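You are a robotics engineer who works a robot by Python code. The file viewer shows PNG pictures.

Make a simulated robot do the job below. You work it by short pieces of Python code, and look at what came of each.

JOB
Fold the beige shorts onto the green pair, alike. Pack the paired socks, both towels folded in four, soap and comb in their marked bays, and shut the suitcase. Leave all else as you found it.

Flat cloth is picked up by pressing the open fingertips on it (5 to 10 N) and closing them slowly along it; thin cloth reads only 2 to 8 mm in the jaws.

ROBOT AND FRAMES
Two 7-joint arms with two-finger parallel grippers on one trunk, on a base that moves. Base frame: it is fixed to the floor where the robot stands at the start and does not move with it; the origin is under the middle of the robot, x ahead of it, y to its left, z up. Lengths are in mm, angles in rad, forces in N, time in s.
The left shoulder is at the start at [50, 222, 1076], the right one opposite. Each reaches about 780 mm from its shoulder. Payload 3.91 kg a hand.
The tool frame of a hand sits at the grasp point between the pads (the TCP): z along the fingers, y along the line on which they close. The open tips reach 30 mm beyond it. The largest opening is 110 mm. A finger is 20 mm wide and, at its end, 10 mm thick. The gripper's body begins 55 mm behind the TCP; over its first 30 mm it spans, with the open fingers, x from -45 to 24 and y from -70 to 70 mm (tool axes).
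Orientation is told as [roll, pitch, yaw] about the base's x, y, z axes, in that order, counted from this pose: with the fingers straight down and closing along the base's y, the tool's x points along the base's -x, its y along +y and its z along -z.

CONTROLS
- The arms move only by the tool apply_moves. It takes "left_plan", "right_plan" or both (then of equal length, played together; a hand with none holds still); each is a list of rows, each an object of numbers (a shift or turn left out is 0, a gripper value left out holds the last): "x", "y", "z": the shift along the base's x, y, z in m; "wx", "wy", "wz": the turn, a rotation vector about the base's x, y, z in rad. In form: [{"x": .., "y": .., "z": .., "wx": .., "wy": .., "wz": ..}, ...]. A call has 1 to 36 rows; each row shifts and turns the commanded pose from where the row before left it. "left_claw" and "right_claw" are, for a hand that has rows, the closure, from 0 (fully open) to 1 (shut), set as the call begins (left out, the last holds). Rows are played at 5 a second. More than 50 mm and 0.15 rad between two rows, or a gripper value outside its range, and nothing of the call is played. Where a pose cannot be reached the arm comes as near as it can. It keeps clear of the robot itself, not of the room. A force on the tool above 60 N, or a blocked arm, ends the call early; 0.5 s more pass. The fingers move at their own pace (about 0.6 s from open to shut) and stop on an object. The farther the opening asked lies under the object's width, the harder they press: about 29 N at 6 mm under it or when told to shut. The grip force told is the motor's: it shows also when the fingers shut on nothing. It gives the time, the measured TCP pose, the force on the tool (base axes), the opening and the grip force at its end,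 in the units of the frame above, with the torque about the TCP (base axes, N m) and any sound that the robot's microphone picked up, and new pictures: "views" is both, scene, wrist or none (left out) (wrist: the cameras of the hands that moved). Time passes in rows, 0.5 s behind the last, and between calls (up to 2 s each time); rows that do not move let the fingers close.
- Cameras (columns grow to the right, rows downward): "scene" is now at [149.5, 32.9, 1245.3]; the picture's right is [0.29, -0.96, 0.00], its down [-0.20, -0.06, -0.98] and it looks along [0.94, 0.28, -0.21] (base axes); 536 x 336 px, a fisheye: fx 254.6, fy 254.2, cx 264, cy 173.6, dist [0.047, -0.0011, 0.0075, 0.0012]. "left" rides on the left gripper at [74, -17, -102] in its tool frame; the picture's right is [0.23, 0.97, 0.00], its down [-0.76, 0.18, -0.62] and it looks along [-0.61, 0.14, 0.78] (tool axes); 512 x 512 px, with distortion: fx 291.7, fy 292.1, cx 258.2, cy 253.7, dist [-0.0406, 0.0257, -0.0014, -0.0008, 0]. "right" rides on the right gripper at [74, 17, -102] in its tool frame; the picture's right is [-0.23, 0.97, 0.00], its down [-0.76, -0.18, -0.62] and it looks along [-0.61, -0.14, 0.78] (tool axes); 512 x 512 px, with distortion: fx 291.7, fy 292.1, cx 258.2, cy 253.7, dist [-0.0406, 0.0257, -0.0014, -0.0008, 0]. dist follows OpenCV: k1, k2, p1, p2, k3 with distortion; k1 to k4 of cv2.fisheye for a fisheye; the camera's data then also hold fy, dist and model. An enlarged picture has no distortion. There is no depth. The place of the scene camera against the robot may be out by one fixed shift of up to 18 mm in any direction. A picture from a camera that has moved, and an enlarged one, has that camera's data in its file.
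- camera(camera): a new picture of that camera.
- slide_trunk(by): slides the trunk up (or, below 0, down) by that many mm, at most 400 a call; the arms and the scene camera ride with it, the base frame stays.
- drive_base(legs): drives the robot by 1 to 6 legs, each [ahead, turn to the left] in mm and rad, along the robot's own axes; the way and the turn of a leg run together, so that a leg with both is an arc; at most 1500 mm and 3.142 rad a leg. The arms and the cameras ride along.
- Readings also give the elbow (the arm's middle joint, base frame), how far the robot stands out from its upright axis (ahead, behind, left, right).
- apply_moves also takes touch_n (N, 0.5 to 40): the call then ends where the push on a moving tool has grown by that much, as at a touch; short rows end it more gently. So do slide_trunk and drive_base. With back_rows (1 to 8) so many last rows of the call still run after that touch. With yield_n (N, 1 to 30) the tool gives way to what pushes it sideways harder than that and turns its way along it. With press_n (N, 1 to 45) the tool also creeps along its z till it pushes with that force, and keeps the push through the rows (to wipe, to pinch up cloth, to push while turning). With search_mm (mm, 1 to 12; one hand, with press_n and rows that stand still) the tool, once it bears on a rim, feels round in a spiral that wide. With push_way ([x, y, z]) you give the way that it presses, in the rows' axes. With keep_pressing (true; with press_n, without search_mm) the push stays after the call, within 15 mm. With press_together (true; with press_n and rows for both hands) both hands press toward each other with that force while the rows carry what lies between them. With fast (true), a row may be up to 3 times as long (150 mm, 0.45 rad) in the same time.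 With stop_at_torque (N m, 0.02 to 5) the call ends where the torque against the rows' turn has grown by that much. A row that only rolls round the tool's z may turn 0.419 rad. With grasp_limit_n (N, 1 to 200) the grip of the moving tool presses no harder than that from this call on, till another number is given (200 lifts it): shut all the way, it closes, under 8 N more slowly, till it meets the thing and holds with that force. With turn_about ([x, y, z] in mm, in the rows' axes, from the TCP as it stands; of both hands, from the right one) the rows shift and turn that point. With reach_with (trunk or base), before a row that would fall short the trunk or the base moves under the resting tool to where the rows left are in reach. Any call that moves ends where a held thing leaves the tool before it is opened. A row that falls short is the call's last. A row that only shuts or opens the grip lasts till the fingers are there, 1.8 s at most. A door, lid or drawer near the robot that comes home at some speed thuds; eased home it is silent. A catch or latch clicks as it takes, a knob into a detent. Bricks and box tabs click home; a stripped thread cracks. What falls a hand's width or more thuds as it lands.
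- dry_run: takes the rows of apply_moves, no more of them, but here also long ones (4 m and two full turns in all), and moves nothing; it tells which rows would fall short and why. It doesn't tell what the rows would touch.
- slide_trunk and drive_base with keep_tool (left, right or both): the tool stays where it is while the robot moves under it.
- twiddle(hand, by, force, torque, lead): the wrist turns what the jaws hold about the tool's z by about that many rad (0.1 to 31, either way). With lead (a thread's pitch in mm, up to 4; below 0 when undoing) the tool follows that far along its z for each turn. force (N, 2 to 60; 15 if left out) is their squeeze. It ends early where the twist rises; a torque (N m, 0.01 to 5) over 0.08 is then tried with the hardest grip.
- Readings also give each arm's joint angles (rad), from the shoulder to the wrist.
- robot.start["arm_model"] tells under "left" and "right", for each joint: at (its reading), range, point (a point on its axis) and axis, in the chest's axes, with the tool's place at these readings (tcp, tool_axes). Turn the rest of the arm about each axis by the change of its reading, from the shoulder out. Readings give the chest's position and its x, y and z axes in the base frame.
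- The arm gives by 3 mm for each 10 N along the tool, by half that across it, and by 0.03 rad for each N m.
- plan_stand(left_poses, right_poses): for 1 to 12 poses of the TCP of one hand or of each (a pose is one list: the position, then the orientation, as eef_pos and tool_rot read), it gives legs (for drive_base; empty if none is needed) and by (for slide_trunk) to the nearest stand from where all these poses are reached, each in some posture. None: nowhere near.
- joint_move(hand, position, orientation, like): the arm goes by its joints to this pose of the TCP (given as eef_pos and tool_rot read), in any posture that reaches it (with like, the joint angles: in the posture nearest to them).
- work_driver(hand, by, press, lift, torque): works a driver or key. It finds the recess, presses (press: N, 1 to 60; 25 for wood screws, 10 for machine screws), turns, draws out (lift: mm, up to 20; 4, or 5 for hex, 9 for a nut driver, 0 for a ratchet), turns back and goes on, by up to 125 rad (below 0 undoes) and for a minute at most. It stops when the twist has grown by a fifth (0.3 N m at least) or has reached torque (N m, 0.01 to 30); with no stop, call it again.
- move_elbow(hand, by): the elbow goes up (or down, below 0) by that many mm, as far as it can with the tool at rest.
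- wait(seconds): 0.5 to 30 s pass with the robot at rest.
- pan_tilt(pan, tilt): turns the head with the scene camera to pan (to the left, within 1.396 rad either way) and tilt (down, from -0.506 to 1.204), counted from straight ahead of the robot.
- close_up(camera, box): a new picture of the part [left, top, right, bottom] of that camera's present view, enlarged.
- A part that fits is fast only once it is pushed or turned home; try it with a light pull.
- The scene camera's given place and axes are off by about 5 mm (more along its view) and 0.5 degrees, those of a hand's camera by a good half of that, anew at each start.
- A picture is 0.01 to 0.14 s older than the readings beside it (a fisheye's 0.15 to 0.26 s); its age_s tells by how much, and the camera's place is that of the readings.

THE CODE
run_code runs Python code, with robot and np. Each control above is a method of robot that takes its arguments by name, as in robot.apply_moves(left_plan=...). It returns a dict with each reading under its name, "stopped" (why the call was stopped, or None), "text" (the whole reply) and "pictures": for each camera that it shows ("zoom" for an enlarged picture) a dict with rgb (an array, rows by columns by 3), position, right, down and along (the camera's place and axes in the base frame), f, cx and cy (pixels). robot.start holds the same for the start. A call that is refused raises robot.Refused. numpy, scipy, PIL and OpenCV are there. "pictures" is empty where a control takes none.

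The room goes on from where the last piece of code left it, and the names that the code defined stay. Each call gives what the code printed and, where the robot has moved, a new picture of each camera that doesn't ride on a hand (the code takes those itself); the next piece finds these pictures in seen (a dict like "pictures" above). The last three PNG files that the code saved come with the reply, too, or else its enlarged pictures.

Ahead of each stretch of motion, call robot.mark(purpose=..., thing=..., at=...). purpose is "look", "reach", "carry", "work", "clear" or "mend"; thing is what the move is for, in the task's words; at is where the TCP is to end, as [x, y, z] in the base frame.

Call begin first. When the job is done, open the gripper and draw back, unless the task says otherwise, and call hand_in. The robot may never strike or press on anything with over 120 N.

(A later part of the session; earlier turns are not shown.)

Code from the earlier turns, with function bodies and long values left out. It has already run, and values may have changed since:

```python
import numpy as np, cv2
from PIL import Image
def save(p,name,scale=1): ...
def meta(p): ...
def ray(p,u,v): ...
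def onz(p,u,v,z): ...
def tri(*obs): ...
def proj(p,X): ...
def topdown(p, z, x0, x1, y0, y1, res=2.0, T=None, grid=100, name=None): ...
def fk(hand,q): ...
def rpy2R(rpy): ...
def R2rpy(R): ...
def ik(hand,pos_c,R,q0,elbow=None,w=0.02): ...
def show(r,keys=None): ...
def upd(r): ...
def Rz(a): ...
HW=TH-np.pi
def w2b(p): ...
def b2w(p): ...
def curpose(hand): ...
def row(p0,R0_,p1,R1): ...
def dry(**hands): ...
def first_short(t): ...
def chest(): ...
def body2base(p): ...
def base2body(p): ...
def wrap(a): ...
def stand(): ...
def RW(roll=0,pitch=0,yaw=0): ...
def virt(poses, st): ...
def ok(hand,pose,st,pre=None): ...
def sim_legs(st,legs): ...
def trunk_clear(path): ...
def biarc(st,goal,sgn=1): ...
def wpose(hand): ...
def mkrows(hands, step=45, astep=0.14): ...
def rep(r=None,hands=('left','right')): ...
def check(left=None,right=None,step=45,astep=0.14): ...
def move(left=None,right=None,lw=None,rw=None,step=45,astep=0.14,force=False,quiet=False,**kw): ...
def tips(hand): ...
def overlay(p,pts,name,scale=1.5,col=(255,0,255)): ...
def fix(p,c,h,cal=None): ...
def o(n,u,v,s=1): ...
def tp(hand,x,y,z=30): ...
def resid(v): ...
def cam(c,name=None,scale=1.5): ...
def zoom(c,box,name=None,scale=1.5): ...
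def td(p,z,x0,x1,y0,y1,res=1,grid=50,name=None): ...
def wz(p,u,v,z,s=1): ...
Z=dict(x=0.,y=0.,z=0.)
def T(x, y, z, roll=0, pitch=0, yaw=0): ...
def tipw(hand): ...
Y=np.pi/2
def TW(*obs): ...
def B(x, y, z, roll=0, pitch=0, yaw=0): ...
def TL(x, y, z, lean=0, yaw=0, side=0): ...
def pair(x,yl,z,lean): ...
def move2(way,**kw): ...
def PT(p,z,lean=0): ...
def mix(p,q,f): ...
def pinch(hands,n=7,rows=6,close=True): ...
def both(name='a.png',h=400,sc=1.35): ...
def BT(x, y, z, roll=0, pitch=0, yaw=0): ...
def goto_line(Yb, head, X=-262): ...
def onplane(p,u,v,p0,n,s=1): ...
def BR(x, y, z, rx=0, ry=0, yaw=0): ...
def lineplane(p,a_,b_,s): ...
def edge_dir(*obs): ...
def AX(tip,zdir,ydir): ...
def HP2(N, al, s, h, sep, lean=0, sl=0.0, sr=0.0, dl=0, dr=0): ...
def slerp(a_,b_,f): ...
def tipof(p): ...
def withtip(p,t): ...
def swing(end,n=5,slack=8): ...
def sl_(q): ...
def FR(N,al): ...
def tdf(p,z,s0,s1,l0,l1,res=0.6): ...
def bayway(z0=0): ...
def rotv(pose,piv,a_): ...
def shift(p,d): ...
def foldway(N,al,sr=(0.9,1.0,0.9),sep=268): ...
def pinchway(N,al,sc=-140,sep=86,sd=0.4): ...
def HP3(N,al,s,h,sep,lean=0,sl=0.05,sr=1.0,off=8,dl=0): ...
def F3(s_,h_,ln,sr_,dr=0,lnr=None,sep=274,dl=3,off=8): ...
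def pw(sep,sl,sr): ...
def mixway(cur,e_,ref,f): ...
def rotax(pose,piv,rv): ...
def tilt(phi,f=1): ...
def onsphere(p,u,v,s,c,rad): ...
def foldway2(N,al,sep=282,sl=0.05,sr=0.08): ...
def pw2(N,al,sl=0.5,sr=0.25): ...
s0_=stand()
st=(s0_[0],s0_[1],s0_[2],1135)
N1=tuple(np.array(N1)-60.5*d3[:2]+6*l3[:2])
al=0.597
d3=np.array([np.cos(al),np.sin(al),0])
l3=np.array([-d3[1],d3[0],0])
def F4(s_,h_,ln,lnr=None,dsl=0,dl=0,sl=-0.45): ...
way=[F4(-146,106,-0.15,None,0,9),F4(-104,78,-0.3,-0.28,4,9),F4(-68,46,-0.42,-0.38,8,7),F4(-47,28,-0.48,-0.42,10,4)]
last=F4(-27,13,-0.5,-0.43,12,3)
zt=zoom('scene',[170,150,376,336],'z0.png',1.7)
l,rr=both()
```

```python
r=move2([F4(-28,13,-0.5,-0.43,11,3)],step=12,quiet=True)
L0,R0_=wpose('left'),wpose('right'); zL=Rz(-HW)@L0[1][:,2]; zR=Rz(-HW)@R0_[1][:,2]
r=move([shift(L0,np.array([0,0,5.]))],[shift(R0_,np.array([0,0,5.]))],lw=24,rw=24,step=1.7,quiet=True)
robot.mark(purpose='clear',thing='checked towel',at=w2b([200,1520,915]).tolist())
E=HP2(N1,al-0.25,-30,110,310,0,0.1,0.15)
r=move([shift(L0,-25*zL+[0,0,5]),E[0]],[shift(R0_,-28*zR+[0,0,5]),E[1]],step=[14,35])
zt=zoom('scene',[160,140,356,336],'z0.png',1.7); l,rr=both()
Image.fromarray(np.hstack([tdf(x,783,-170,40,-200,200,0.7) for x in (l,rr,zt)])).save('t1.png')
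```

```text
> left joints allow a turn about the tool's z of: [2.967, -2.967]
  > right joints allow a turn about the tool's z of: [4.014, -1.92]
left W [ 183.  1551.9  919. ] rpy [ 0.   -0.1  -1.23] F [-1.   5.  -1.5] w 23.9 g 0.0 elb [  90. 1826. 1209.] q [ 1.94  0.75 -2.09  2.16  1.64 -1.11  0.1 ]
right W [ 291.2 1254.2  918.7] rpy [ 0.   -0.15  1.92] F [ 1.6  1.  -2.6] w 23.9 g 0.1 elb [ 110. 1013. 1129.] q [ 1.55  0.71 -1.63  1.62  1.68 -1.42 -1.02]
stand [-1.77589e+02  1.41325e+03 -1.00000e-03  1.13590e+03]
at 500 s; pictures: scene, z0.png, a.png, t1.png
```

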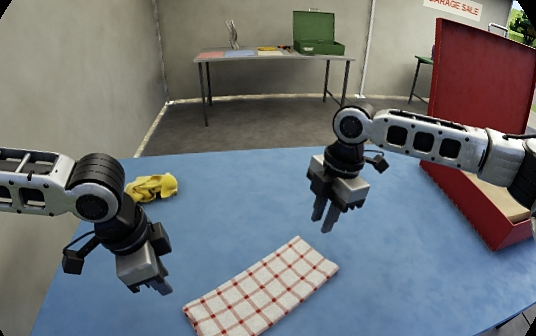

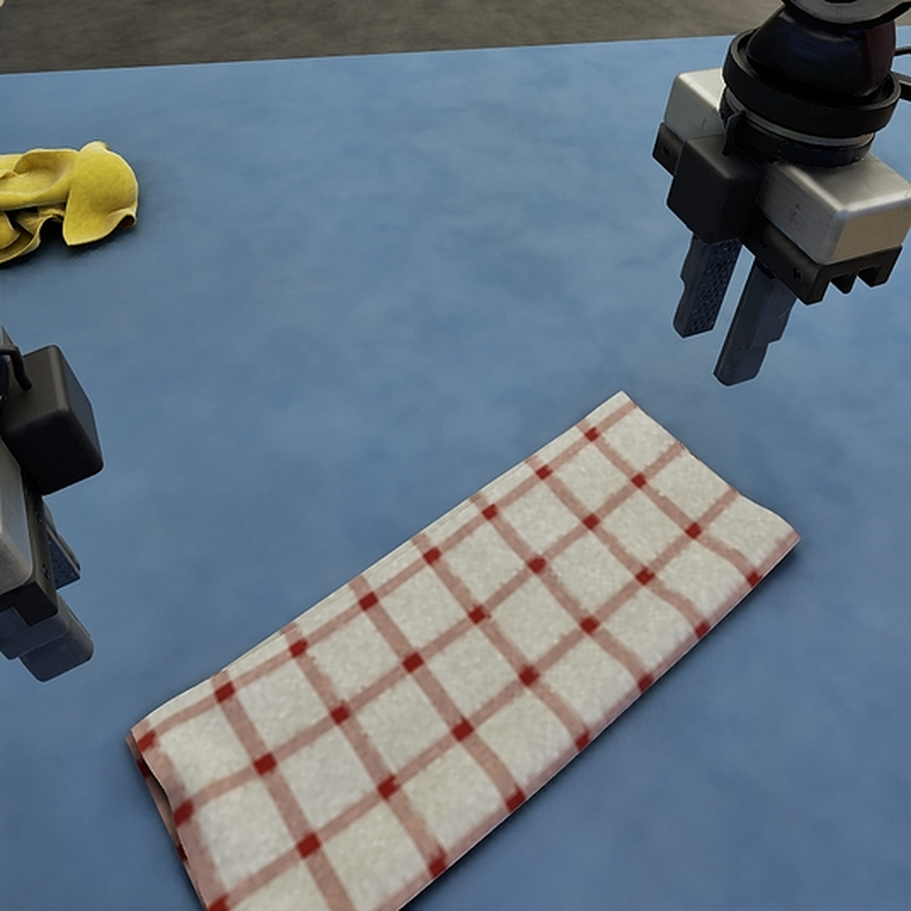

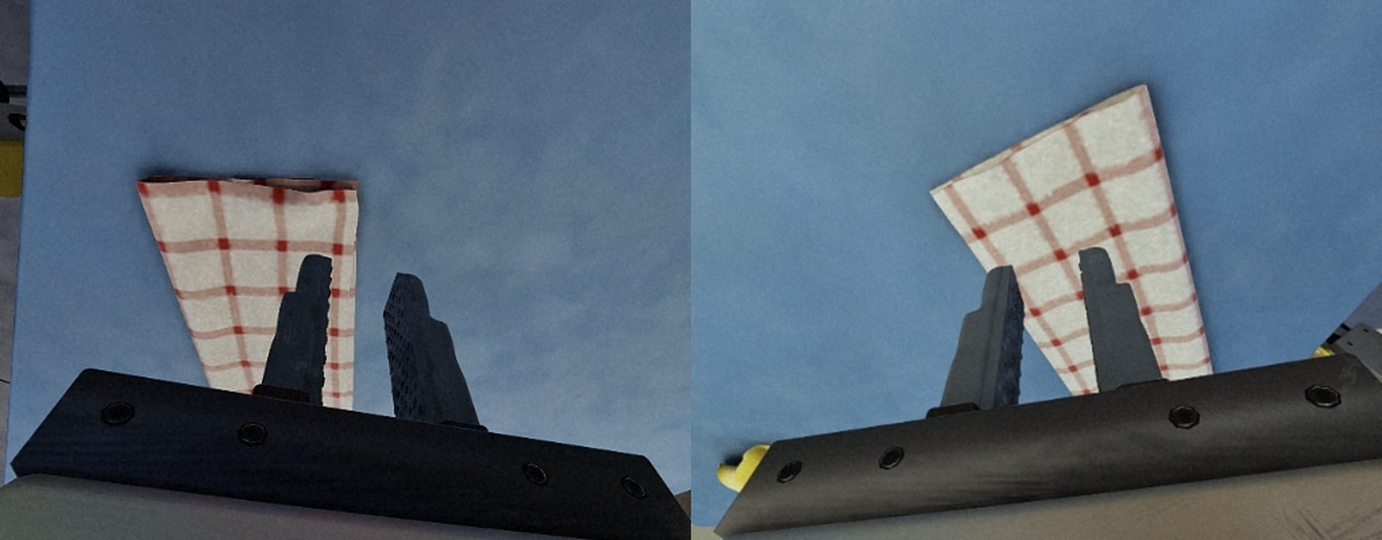

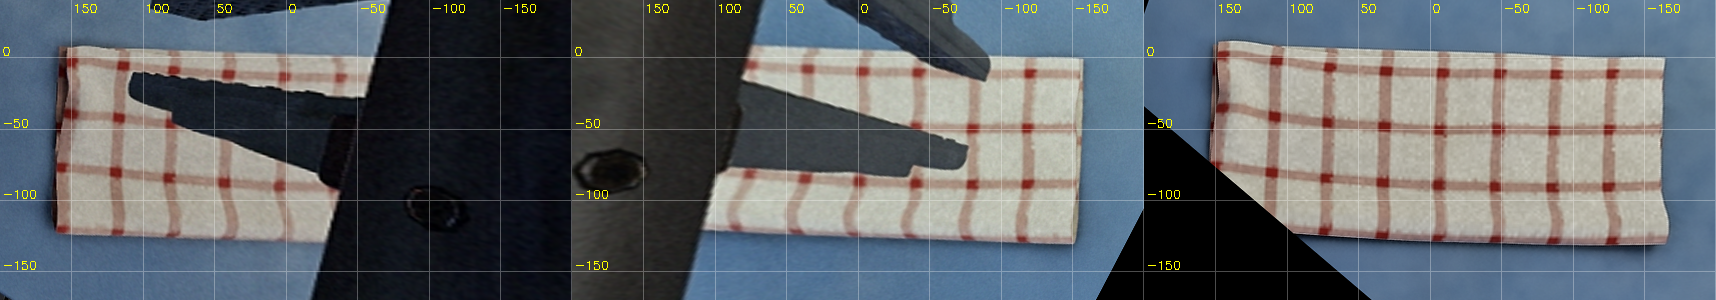

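```python
M=np.array(N1)-62*d3[:2]+2*l3[:2]; a2=0.573-Y; u2=np.array([np.cos(a2),np.sin(a2),0]); v2=np.array([-u2[1],u2[0],0])
def PP(h,sep=101,sl=0.52,sr=0.25,M_=None,a_=None,ln=0):
    return HP2(M if M_ is None else M_,a2 if a_ is None else a_,0,h,sep,ln,sl,sr,dl=2.5)
robot.mark(purpose='reach',thing='checked towel, its middle line',at=w2b([M[0],M[1],812]).tolist())
cur=(wpose('left'),wpose('right')); e_=PP(30)
way=[mixway(cur,e_,HP2(M,a2+0.7,0,100,260),0.5),mixway(cur,e_,HP2(M,a2+0.2,0,68,165),0.9),e_]
r=move2(way,lw=104,rw=104,step=35)
l,rr=both()
Image.fromarray(np.hstack([topdown(x,783,-170,170,-100,100,0.4,T=FR(M,a2),grid=50) for x in (l,rr)])).save('t0.png')
```

```text
> left joints allow a turn about the tool's z of: [1.222, -5.061]
  > right joints allow a turn about the tool's z of: [2.793, -4.538]
left W [ 267.1 1415.8  838. ] rpy [ 0.   -0.52 -2.57] F [0.7 6.9 0.6] w 103.8 g 0.1 elb [ 165. 1674. 1087.] q [ 1.42  0.2  -1.8   1.1   2.09 -1.35 -1.78]
right W [ 164.6 1348.5  837.7] rpy [ 0.   -0.25  0.57] F [ 2.1 -1.2 -3.7] w 103.8 g 0.1 elb [ 117. 1037. 1064.] q [ 1.3   0.61 -1.73  2.18  0.98 -1.32  1.08]
stand [-1.776670e+02  1.413368e+03 -1.000000e-03  1.135300e+03]
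at 502 s; pictures: scene, a.png, t0.png
```

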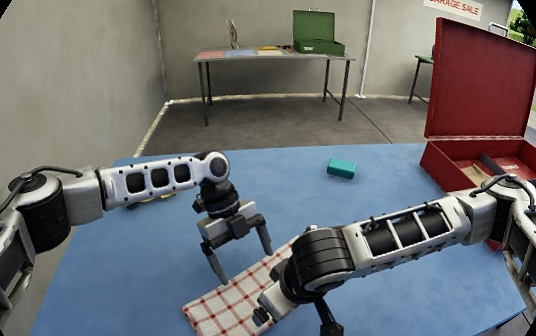

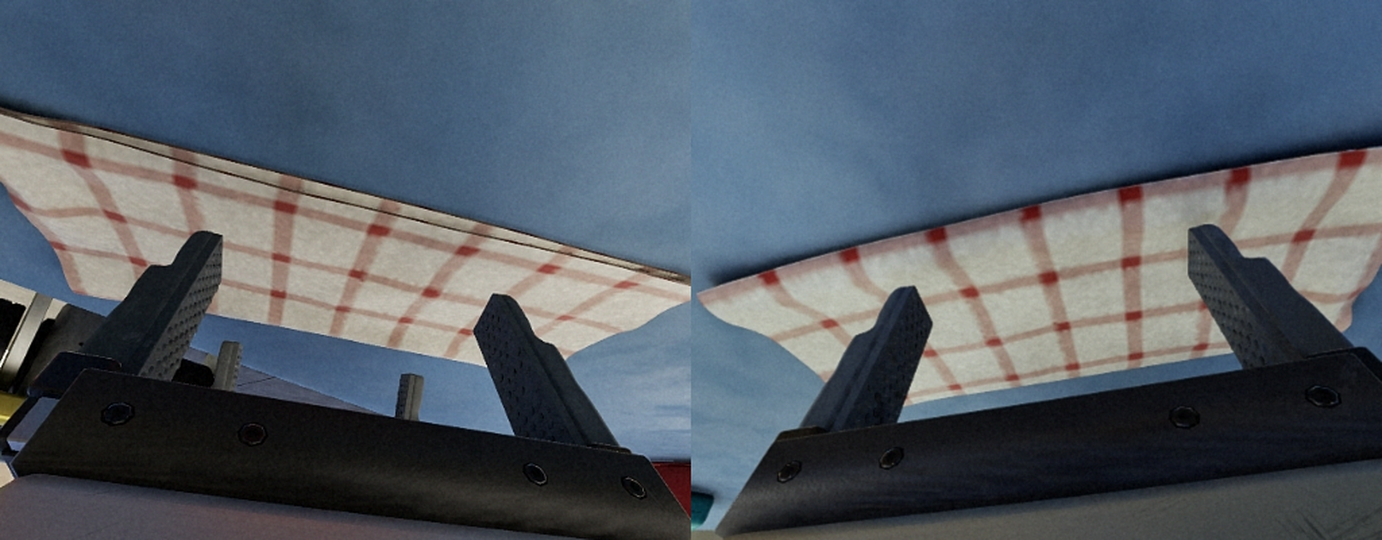

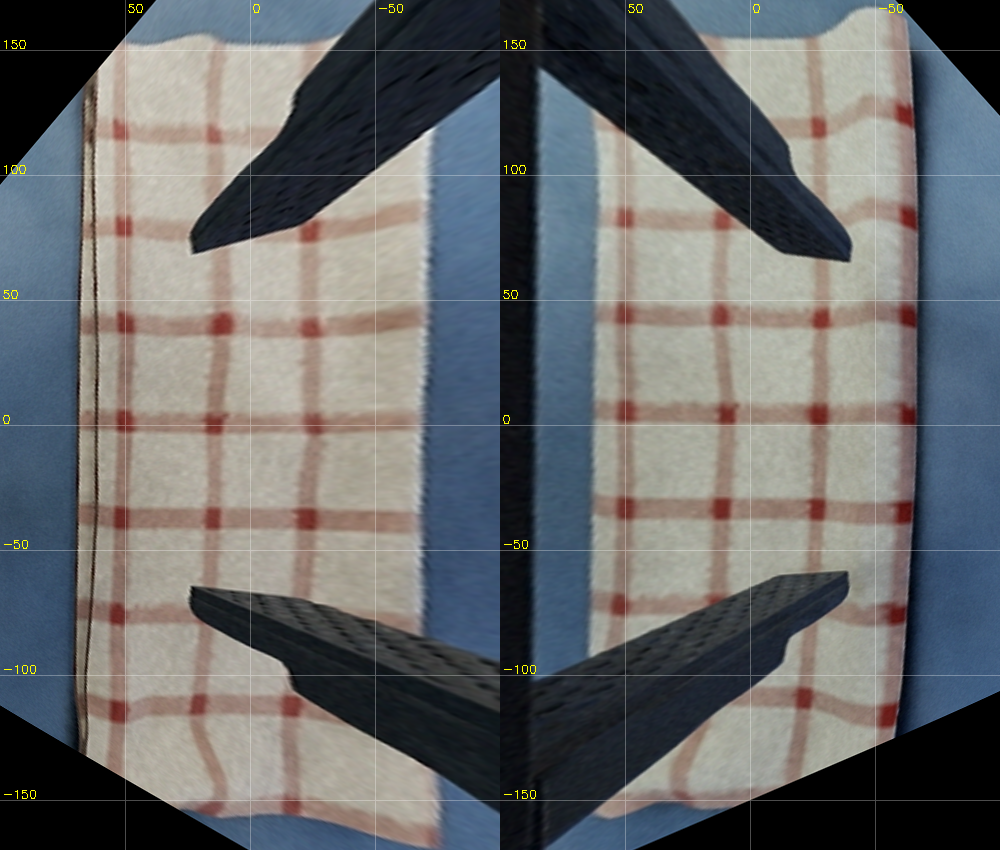

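```python
M=M-1*v2[:2]
r=move2([PP(12,98.5)],step=20,quiet=True)
pinch(['left','right'],n=7,rows=4,close=False)
r=upd(robot.apply_moves(left_plan=[Z]*8,right_plan=[Z]*8,left_claw=1,right_claw=1,press_n=7,push_way=[0,0,-1],grasp_limit_n=40)); rep(r)
l,rr=both()
zl=zoom('left',[150,90,390,330],'zl.png',1.5); zr=zoom('right',[130,90,370,330],'zr.png',1.5)
```

```text
pressed {'left': ([253.3, 1406.2, 8.2], 0.1, 7.5), 'right': ([170.6, 1353.1, 5.0], -2.9, 11.6)}
  > left joints allow a turn about the tool's z of: [1.222, -5.061]
  > right joints allow a turn about the tool's z of: [2.967, -4.712]
left W [ 266.5 1413.6  813.3] rpy [ 0.01 -0.52 -2.57] F [-1.   7.7  6.8] w 4.3 g 29.0 elb [ 162. 1666. 1070.] q [ 1.36  0.17 -1.79  1.04  2.06 -1.34 -1.82]
right W [ 164.5 1349.6  813. ] rpy [-0.   -0.25  0.57] F [ 2.  -0.   7.7] w 4.0 g 29.7 elb [ 115. 1040. 1049.] q [ 1.24  0.6  -1.76  2.13  0.92 -1.29  1.07]
stand [-1.78785e+02  1.41339e+03 -1.00000e-03  1.13530e+03]
at 508 s; pictures: scene, a.png, zl.png, zr.png
```

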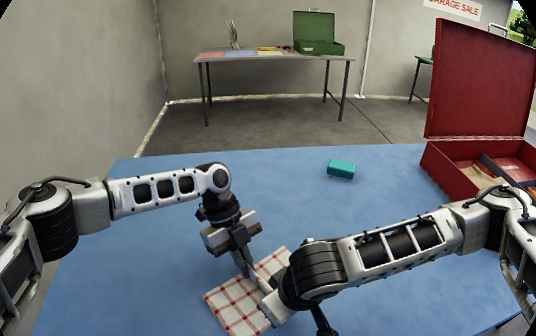

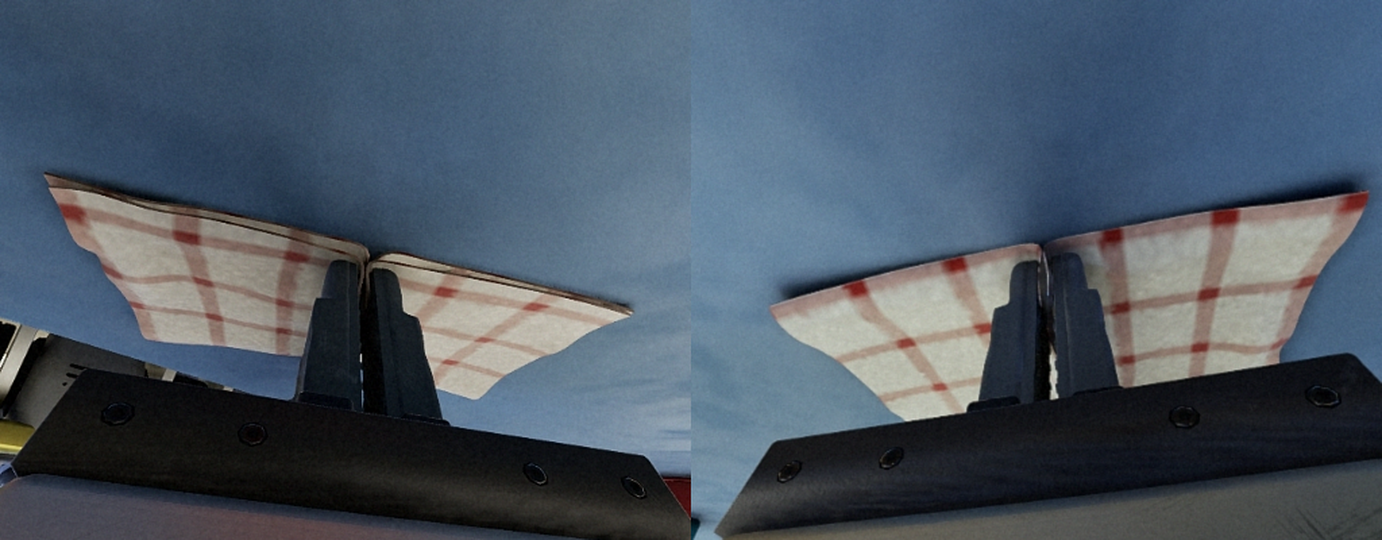

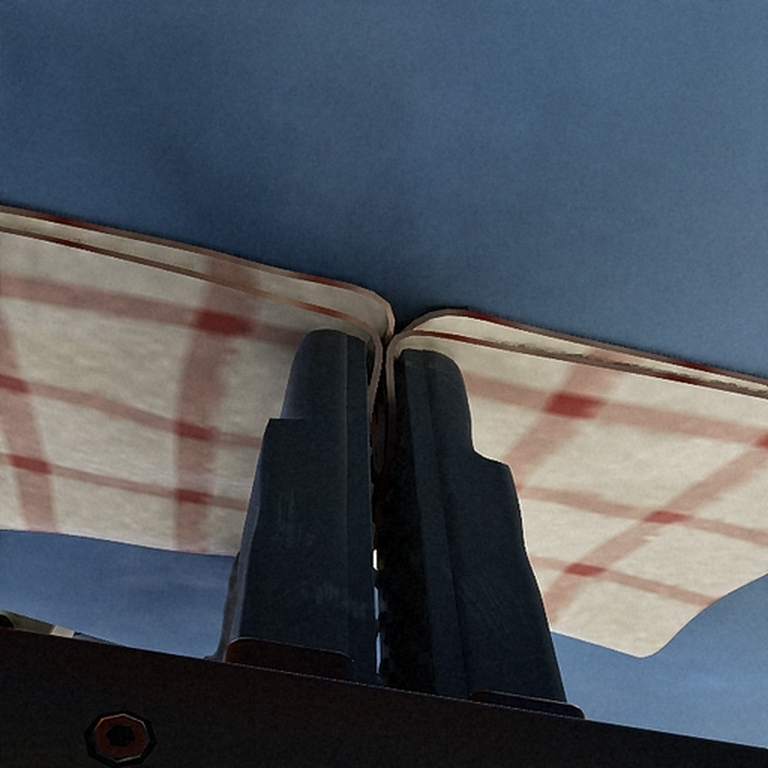

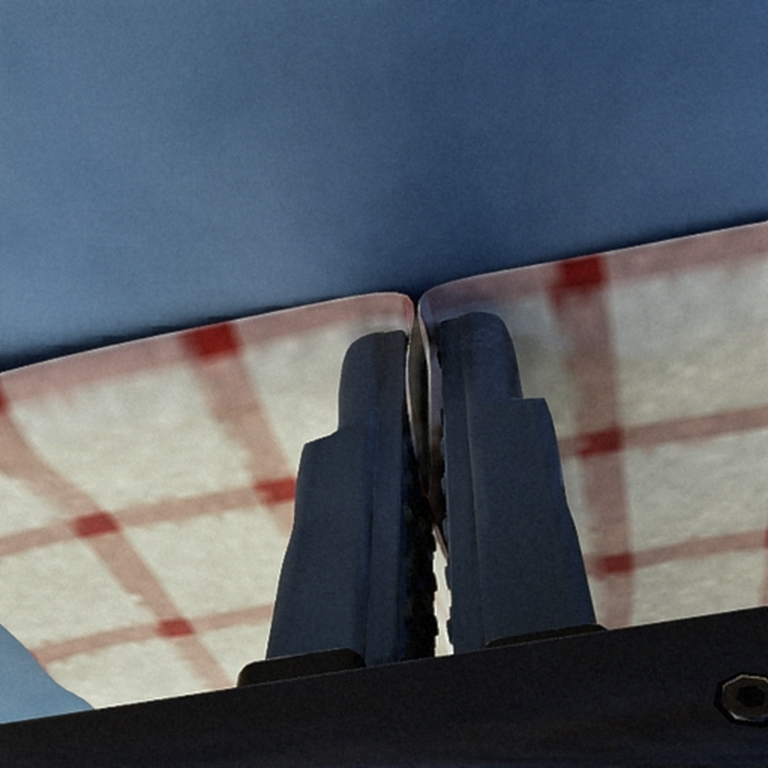

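```python
robot.mark(purpose='carry',thing='checked towel, folded in four, to the TOWELS bay',at=w2b([490,350,840]).tolist())
way=[PP(60,98.5),PP(125,98.5),PP(190,98.5,M_=(225,1392),a_=-0.6,ln=0.05),PP(255,98.5,M_=(245,1413),a_=0,ln=0.15)]
r=move2(way,step=22,astep=0.1)
l,rr=both()
zk=zoom('scene',[195,100,355,260],'z.png',1.7)
```

```text
> left joints allow a turn about the tool's z of: [2.618, -4.014]
  > right joints allow a turn about the tool's z of: [3.316, -2.618]
left W [ 241.  1477.7 1058.5] rpy [ 0.16 -0.51 -1.65] F [0.7 1.2 0.3] w 4.3 g 28.8 elb [  84. 1828. 1220.] q [ 1.97  0.77 -1.75  1.95  1.97 -1.03 -0.48]
right W [ 240.7 1355.7 1057.6] rpy [-0.16 -0.24  1.61] F [ 1.6  2.6 -2. ] w 4.0 g 28.7 elb [ 129. 1043. 1166.] q [ 1.67  0.58 -1.34  1.89  1.66 -1.54 -0.26]
stand [-1.77589e+02  1.41325e+03 -1.00000e-03  1.13520e+03]
at 513 s; pictures: scene, a.png, z.png
```

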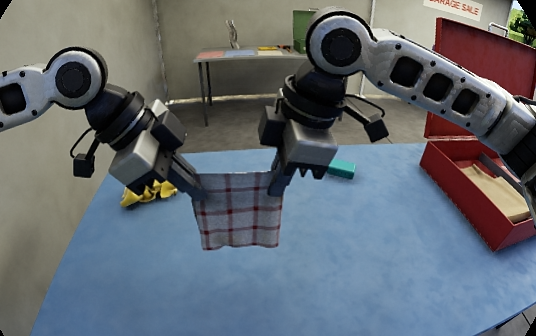

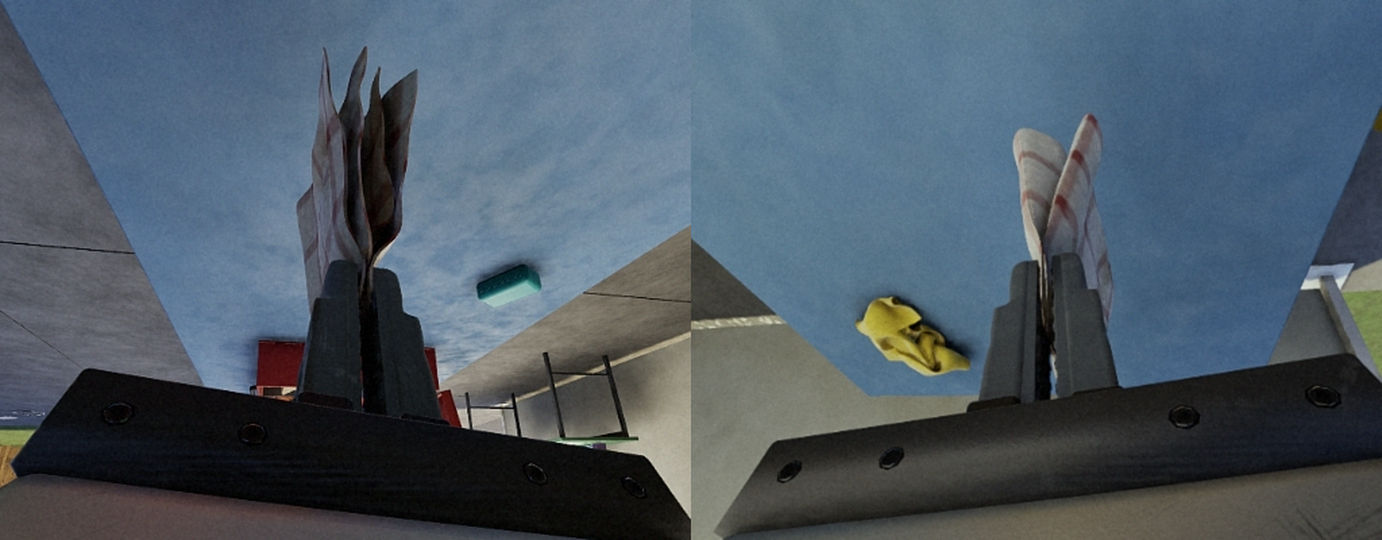

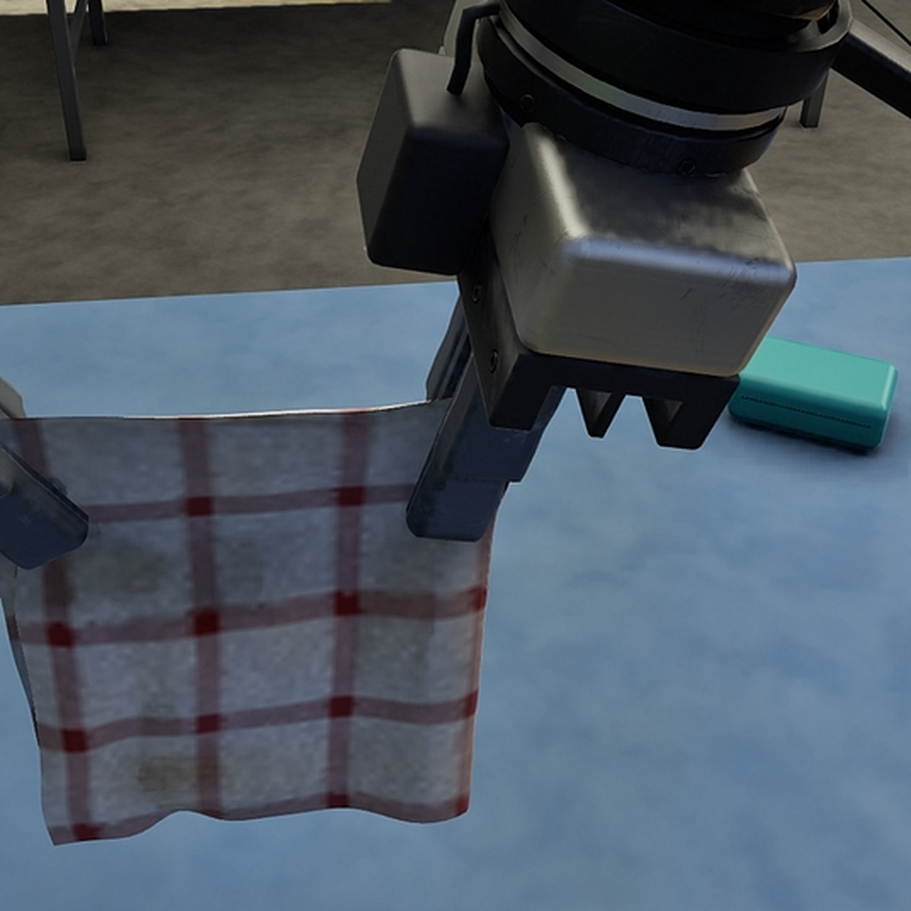

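```python
def simW(st,legs):
    x,y,h=st[:3]; worst=-1e9
    for L_,t_ in legs:
        for i in range(20):
            h+=t_/40; x+=L_/20*np.cos(h); y+=L_/20*np.sin(h); h+=t_/40
            worst=max(worst,x+150*abs(np.cos(h))+180*abs(np.sin(h)))
    return np.round([x,y,h],3),round(worst)
def leave_to(Yb,sgn=-1,Xl=-268):
    # from facing the table: back off in an arc, turn along the table, drive to Yb
    st=stand(); t1=sgn*0.7; L1=(Xl-st[0])*0.7/np.sin(0.7); p1,_=simW(st,[[L1,t1]])
    legs=[[float(L1),t1],[0,float(sgn*Y-p1[2])],[float(abs(Yb-p1[1])),0]]; print(legs,simW(st,legs))
    return upd(robot.drive_base(legs=legs))
def arrive(Xg,Yg,hg=0):
    # turn in place, then one arc that ends at (Xg,Yg) with heading hg
    st=stand(); d=np.array([Xg-st[0],Yg-st[1]]); c=np.arctan2(d[1],d[0]); t2=2*wrap(hg-c); L_=np.hypot(*d)*(1 if abs(t2)<1e-3 else (t2/2)/np.sin(t2/2))
    legs=[[0,float(wrap(hg-t2-st[2]))],[float(L_),float(t2)]]; print(legs,simW(st,legs)); return legs
r=leave_to(368); rep(r)
print(arrive(-178,340))
```

```text
[[-98.2396187713631, -0.7], [0, -0.8697963267948966], [1078.345, 0]] (array([-267.972,  368.   ,   -1.571]), -22)
left W [-210.5  -40.1 1058.3] rpy [ 0.16 -0.51  3.07] F [ 3.7 -0.8  0.5] w 4.3 g 29.0 elb [ 140.  117. 1219.] q [ 1.96  0.77 -1.75  1.96  1.97 -1.03 -0.48]
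right W [-333.   -40.4 1057.3] rpy [-0.16 -0.24  0.04] F [ 1.2 -1.9 -3.8] w 4.0 g 29.2 elb [-646.   70. 1166.] q [ 1.67  0.58 -1.34  1.89  1.66 -1.54 -0.26]
stand [-276.246  378.086   -1.57  1135.2  ]
[[0, 0.8303539994010398], [107.81069609937117, 0.7396460005989605]] (array([-177.994,  339.998,   -0.   ]), -24)
[[0, 0.8303539994010398], [107.81069609937117, 0.7396460005989605]]
at 523 s; pictures: scene
```

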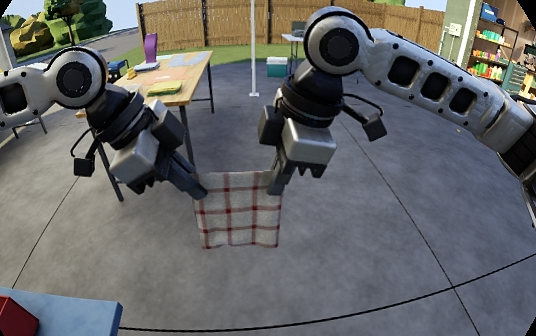

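```python
r=upd(robot.drive_base(legs=arrive(-180,340))); rep(r)
l,rr=both()
zt=zoom('scene',[150,70,400,320],'z0.png',1.7)
```

```text
[[0, 0.8163858220057776], [105.99824927777742, 0.7536141779942227]] (array([-179.994,  339.998,   -0.   ]), -25)
left W [ 238.3  399.5 1058.4] rpy [ 0.16 -0.51 -1.65] F [ 0.9  3.6 -1.4] w 4.3 g 28.3 elb [  85.  751. 1219.] q [ 1.96  0.77 -1.75  1.96  1.96 -1.03 -0.47]
right W [ 237.5  277.5 1056.8] rpy [-0.16 -0.24  1.61] F [ 2.   2.8 -3.1] w 3.7 g 28.8 elb [ 124.  -34. 1165.] q [ 1.67  0.58 -1.34  1.89  1.66 -1.54 -0.26]
stand [-1.80383e+02  3.38518e+02 -1.00000e-02  1.13520e+03]
at 530 s; pictures: scene, a.png, z0.png
```

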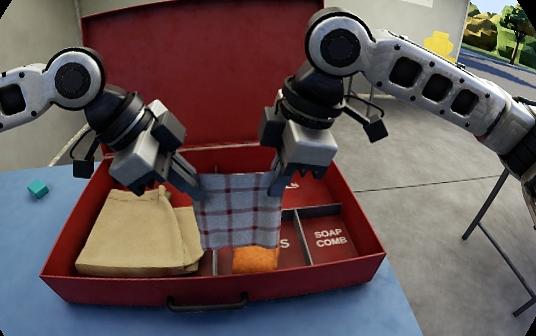

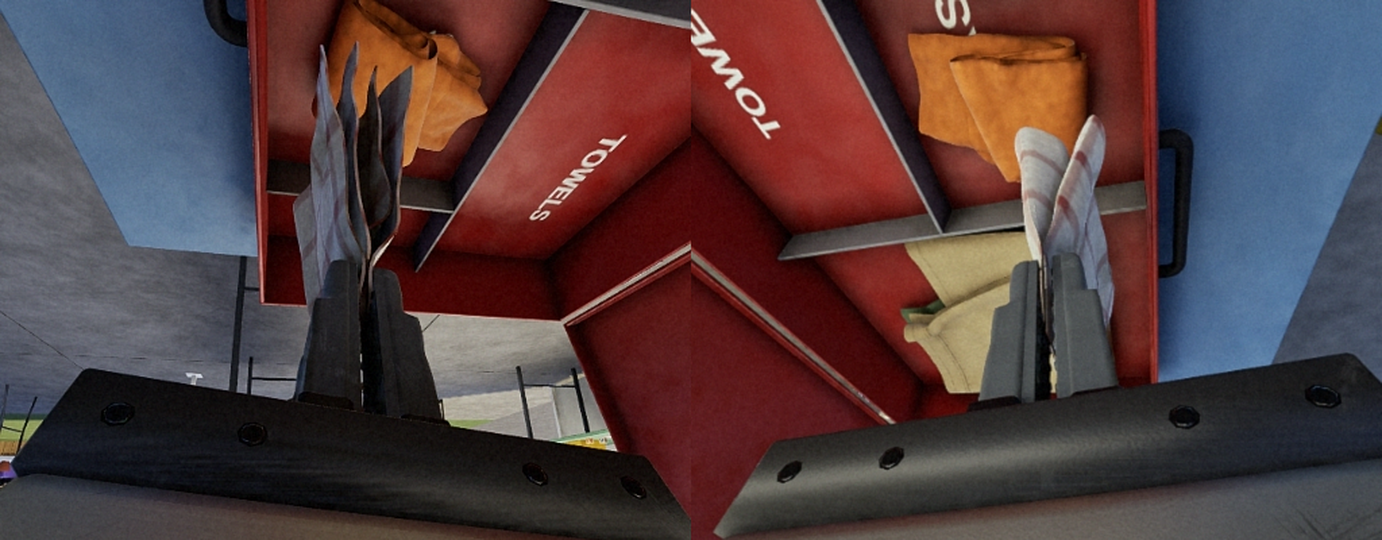

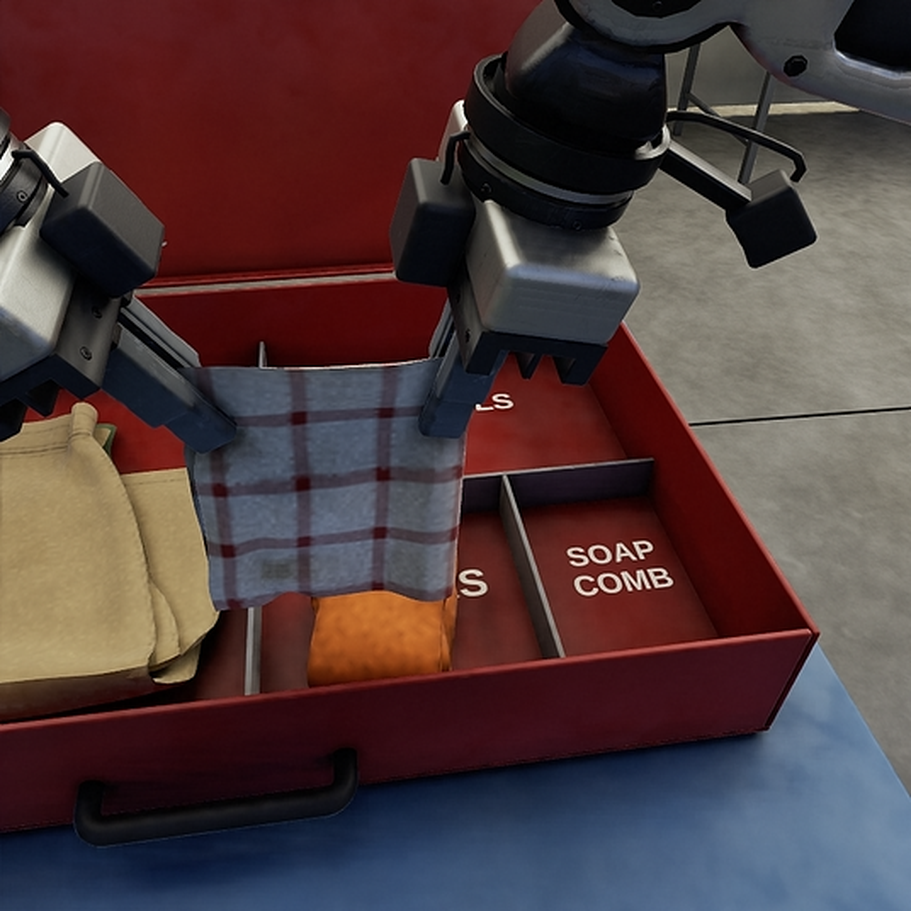

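```python
print('junction top',TW((l,586,10,1.35),(rr,944-691,233,1.35)))
print('divider far top',wz(rr,779-691,258,831,1.35),TW((rr,779-691,258,1.35),(zt,262,343,1.7)))
print('back right floor',wz(l,553,258,788,1.35),'mid divider right top',wz(l,417,270,831,1.35),TW((l,417,270,1.35),(zt,653,459,1.7)))
print('back floor line',wz(l,688,142,788,1.35),wz(rr,2,128,788,1.35),wz(rr,790-691,232,788,1.35))
def BW(x,h,ln,y=312,sl=0.52,sr=0.25,sep=98.5): return HP2((0,y),0,x,h,sep,ln,sl,sr,dl=2.5)
way=[BW(400,240,0.45),BW(510,160,0.72),BW(530,125,0.75)]
rest=[BW(533,102,0.75),BW(508,89,0.72),BW(484,62,0.6),BW(468,32,0.45)]
print(check([w_[0] for w_ in way+rest],[w_[1] for w_ in way+rest],30))
```

```text
junction top (array([388.9, 397.6, 833.3]), [0.3, 0.3])
divider far top [597.2 402.3 831. ] (array([586.4, 396. , 840.6]), [0.9, 0.9])
back right floor [612.7  87.9 788. ] mid divider right top [392.8  90.3 831. ] (array([401.1,  75.6, 824.7]), [3.6, 3.6])
back floor line [608.  296.8 788. ] [607.9 277.3 788. ] [604.1 399.2 788. ]
every row is in reach
at 530 s; pictures: scene
```

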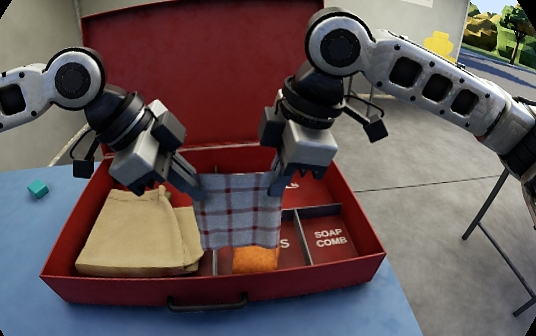

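```python
def BW(x,h,ln,y=314,sl=0.52,sr=0.25,sep=98.5): return HP2((0,y),0,x,h,sep,ln,sl,sr,dl=2.5)
way=[BW(390,240,0.42),BW(495,170,0.7),BW(522,128,0.75)]
r=move2(way,step=28,astep=0.1)
l,rr=both(h=420)
zt=zoom('scene',[180,90,360,270],'z0.png',1.6)
```

```text
> left joints allow a turn about the tool's z of: [1.745, -4.712]
  > right joints allow a turn about the tool's z of: [4.712, -2.269]
left W [504.5 378.5 928.3] rpy [ 0.82 -0.37 -1.94] F [1.2 4.9 2.5] w 4.3 g 29.2 elb [ 160.  633. 1108.] q [ 1.49  0.32 -1.75  0.99  1.66 -0.48 -1.13]
right W [502.5 258.3 927.6] rpy [-0.76 -0.18  1.75] F [ 1.3 -0.2 -2.3] w 3.7 g 28.8 elb [ 150.   35. 1083.] q [ 1.38  0.34 -1.48  1.08  1.04 -0.8  -0.78]
stand [-1.80344e+02  3.38714e+02 -1.00000e-02  1.13470e+03]
at 533 s; pictures: scene, a.png, z0.png
```

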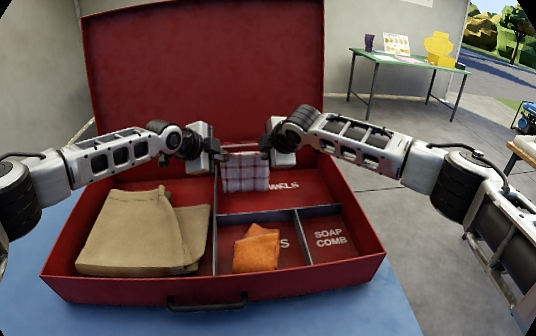

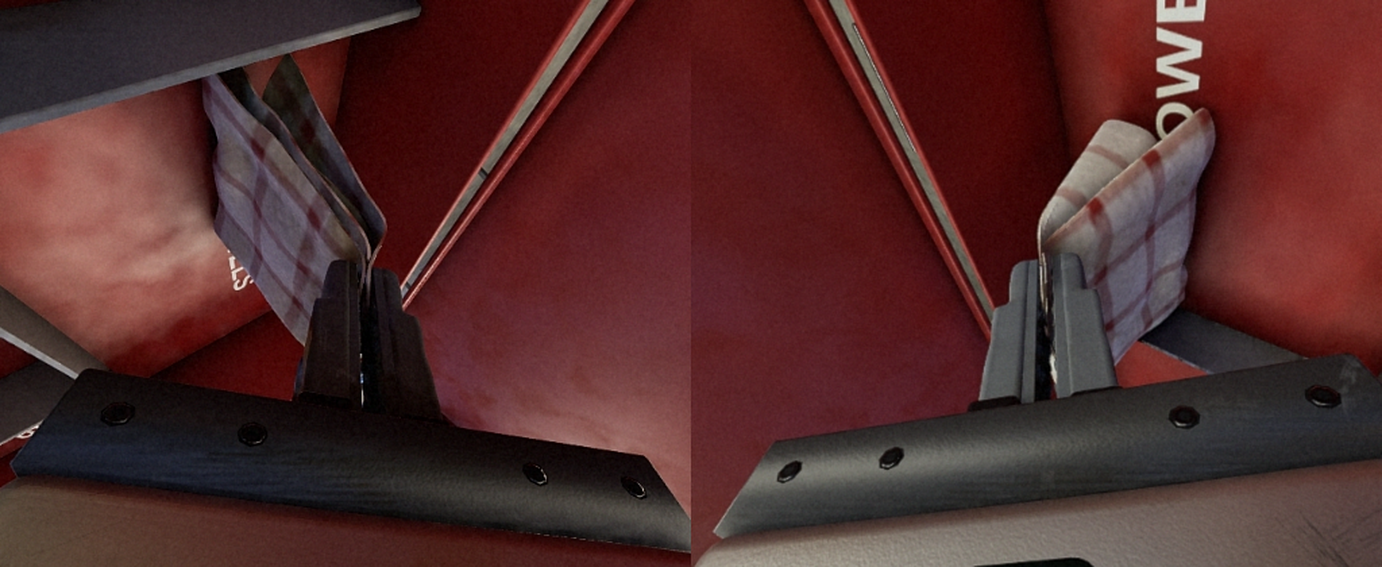

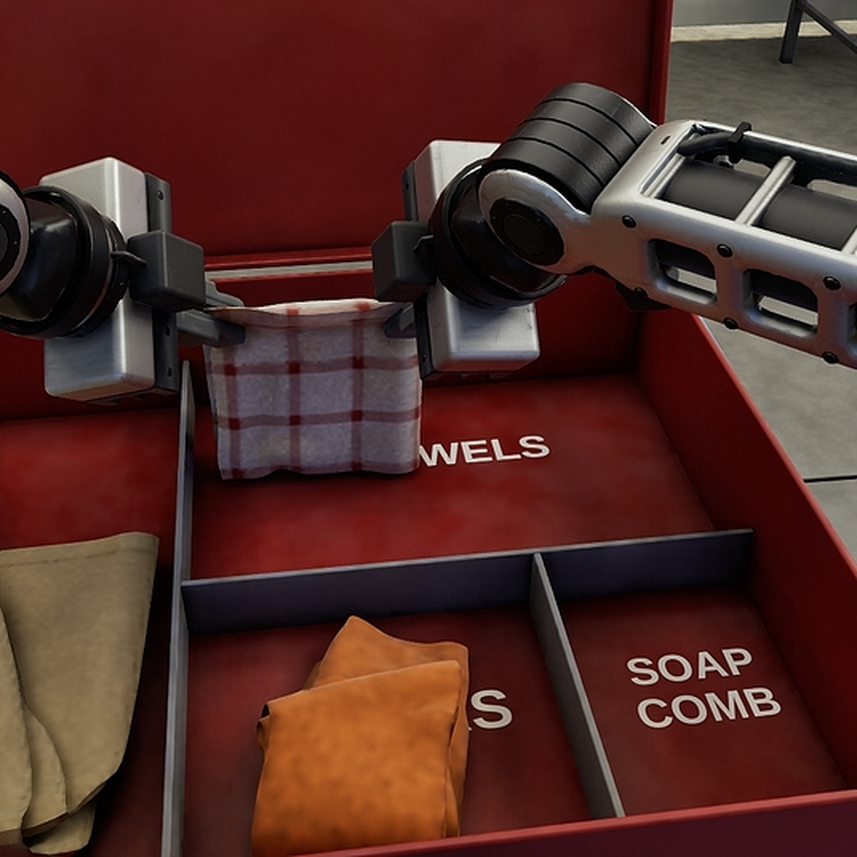

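```python
print('near right',TW((rr,1207-691,110,1.35),(zt,418,472,1.6)),TW((rr,1207-691,110,1.35),(l,217,232,1.35)))
print('near left',TW((l,203,80,1.35),(zt,222,478,1.6)),TW((l,203,80,1.35),(rr,1184-691,300,1.35)))
print('far left at z 805',wz(l,288,53,805,1.35),'far right',wz(rr,1112-691,120,805,1.35))
print(tipw('left'),tipw('right'))
```

```text
near right (array([512.6, 252.6, 797.9]), [3.1, 3.1]) (array([517. , 259.3, 789.5]), [1.6, 1.6])
near left (array([516.4, 375.3, 799.9]), [1.0, 1.0]) (array([515.3, 377.1, 803.4]), [0.4, 0.4])
far left at z 805 [555.  379.8 805. ] far right [561.4 261.8 805. ]
[522.2 363.6 130.2] [522.2 265.7 127.3]
at 533 s; pictures: none, as the robot has not moved
```

```python
way=[BW(574,127,0.77),BW(571,114,0.77),BW(535,105,0.77),BW(503,87,0.75)]
r=move2(way,step=[20,8,14,14])
l,rr=both(h=420)
zt=zoom('scene',[180,100,340,260],'z0.png',1.6)
```

```text
> left joints allow a turn about the tool's z of: [1.92, -4.014]
  > right joints allow a turn about the tool's z of: [4.712, -2.793]
left W [485.2 378.  887. ] rpy [ 0.83 -0.37 -1.94] F [1.1 3.5 1.3] w 4.3 g 28.7 elb [ 156.  641. 1097.] q [ 1.46  0.35 -1.84  1.07  1.52 -0.36 -0.96]
right W [481.9 257.1 887.5] rpy [-0.77 -0.18  1.74] F [ 2.3  2.  -3.8] w 3.7 g 29.2 elb [ 142.   22. 1066.] q [ 1.32  0.38 -1.53  1.17  0.92 -0.75 -0.65]
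stand [-1.80148e+02  3.38674e+02 -1.00000e-02  1.13510e+03]
at 537 s; pictures: scene, a.png, z0.png
```

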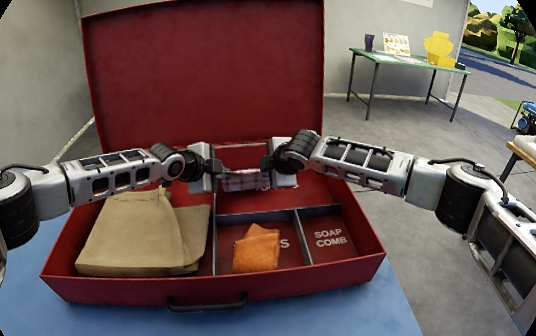

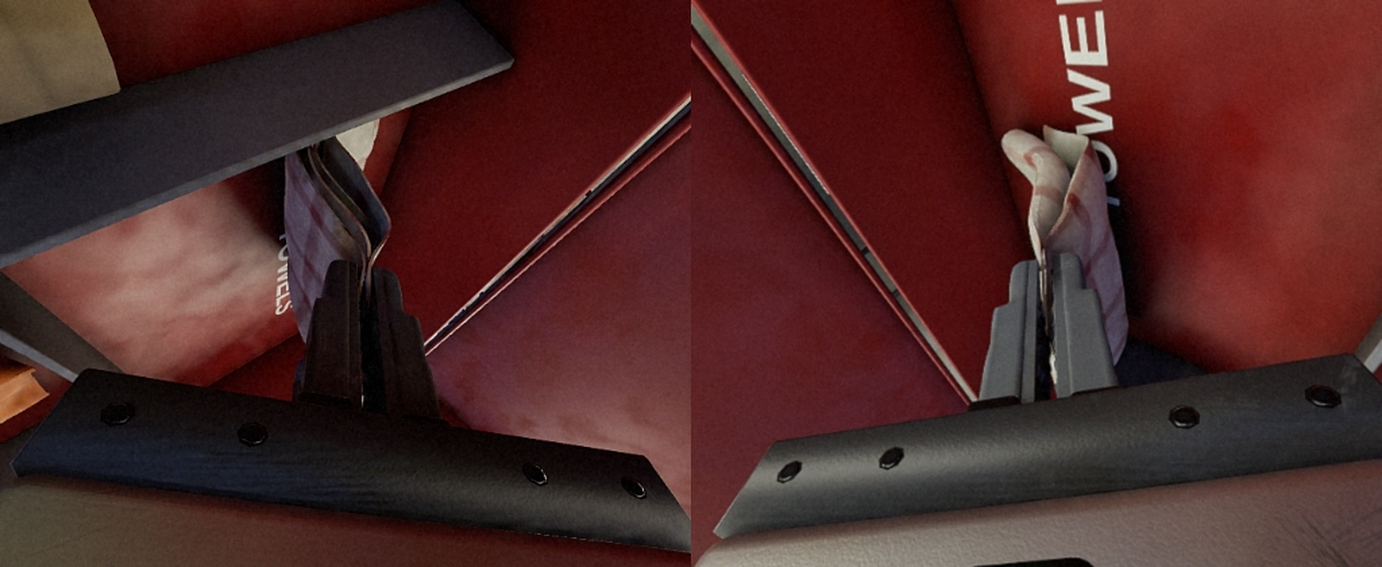

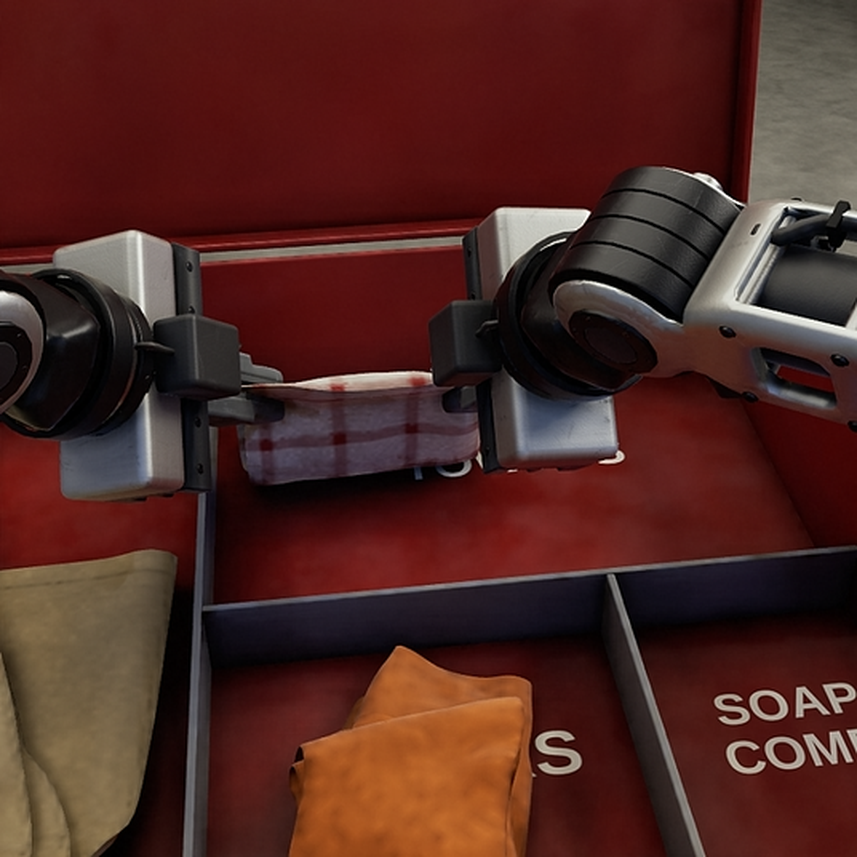

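```python
print(wz(rr,1003-691,135,795,1.35),wz(rr,1044-691,127,790,1.35),wz(l,376,122,793,1.35))
way=[BW(480,59,0.65),BW(468,33,0.5)]
r=move2(way,step=13)
l,rr=both(h=420)
zt=zoom('scene',[180,110,340,270],'z0.png',1.6)
```

```text
[592.4 259.  795. ] [565.  253.8 790. ] [571.4 355.9 793. ]
  > left joints allow a turn about the tool's z of: [1.745, -4.538]
  > right joints allow a turn about the tool's z of: [4.538, -2.269]
left W [455.1 378.3 837.4] rpy [ 0.56 -0.45 -1.84] F [ 1.9  5.8 -0.7] w 4.3 g 29.1 elb [ 155.  633. 1074.] q [ 1.38  0.32 -1.77  0.99  1.78 -0.56 -1.16]
right W [454.6 258.1 837.7] rpy [-0.52 -0.22  1.69] F [ 1.1  0.5 -1.5] w 3.7 g 29.2 elb [ 143.   36. 1052.] q [ 1.28  0.33 -1.52  1.07  1.17 -0.87 -0.82]
stand [-1.80128e+02  3.38772e+02 -1.00000e-02  1.13420e+03]
at 538 s; pictures: scene, a.png, z0.png
```

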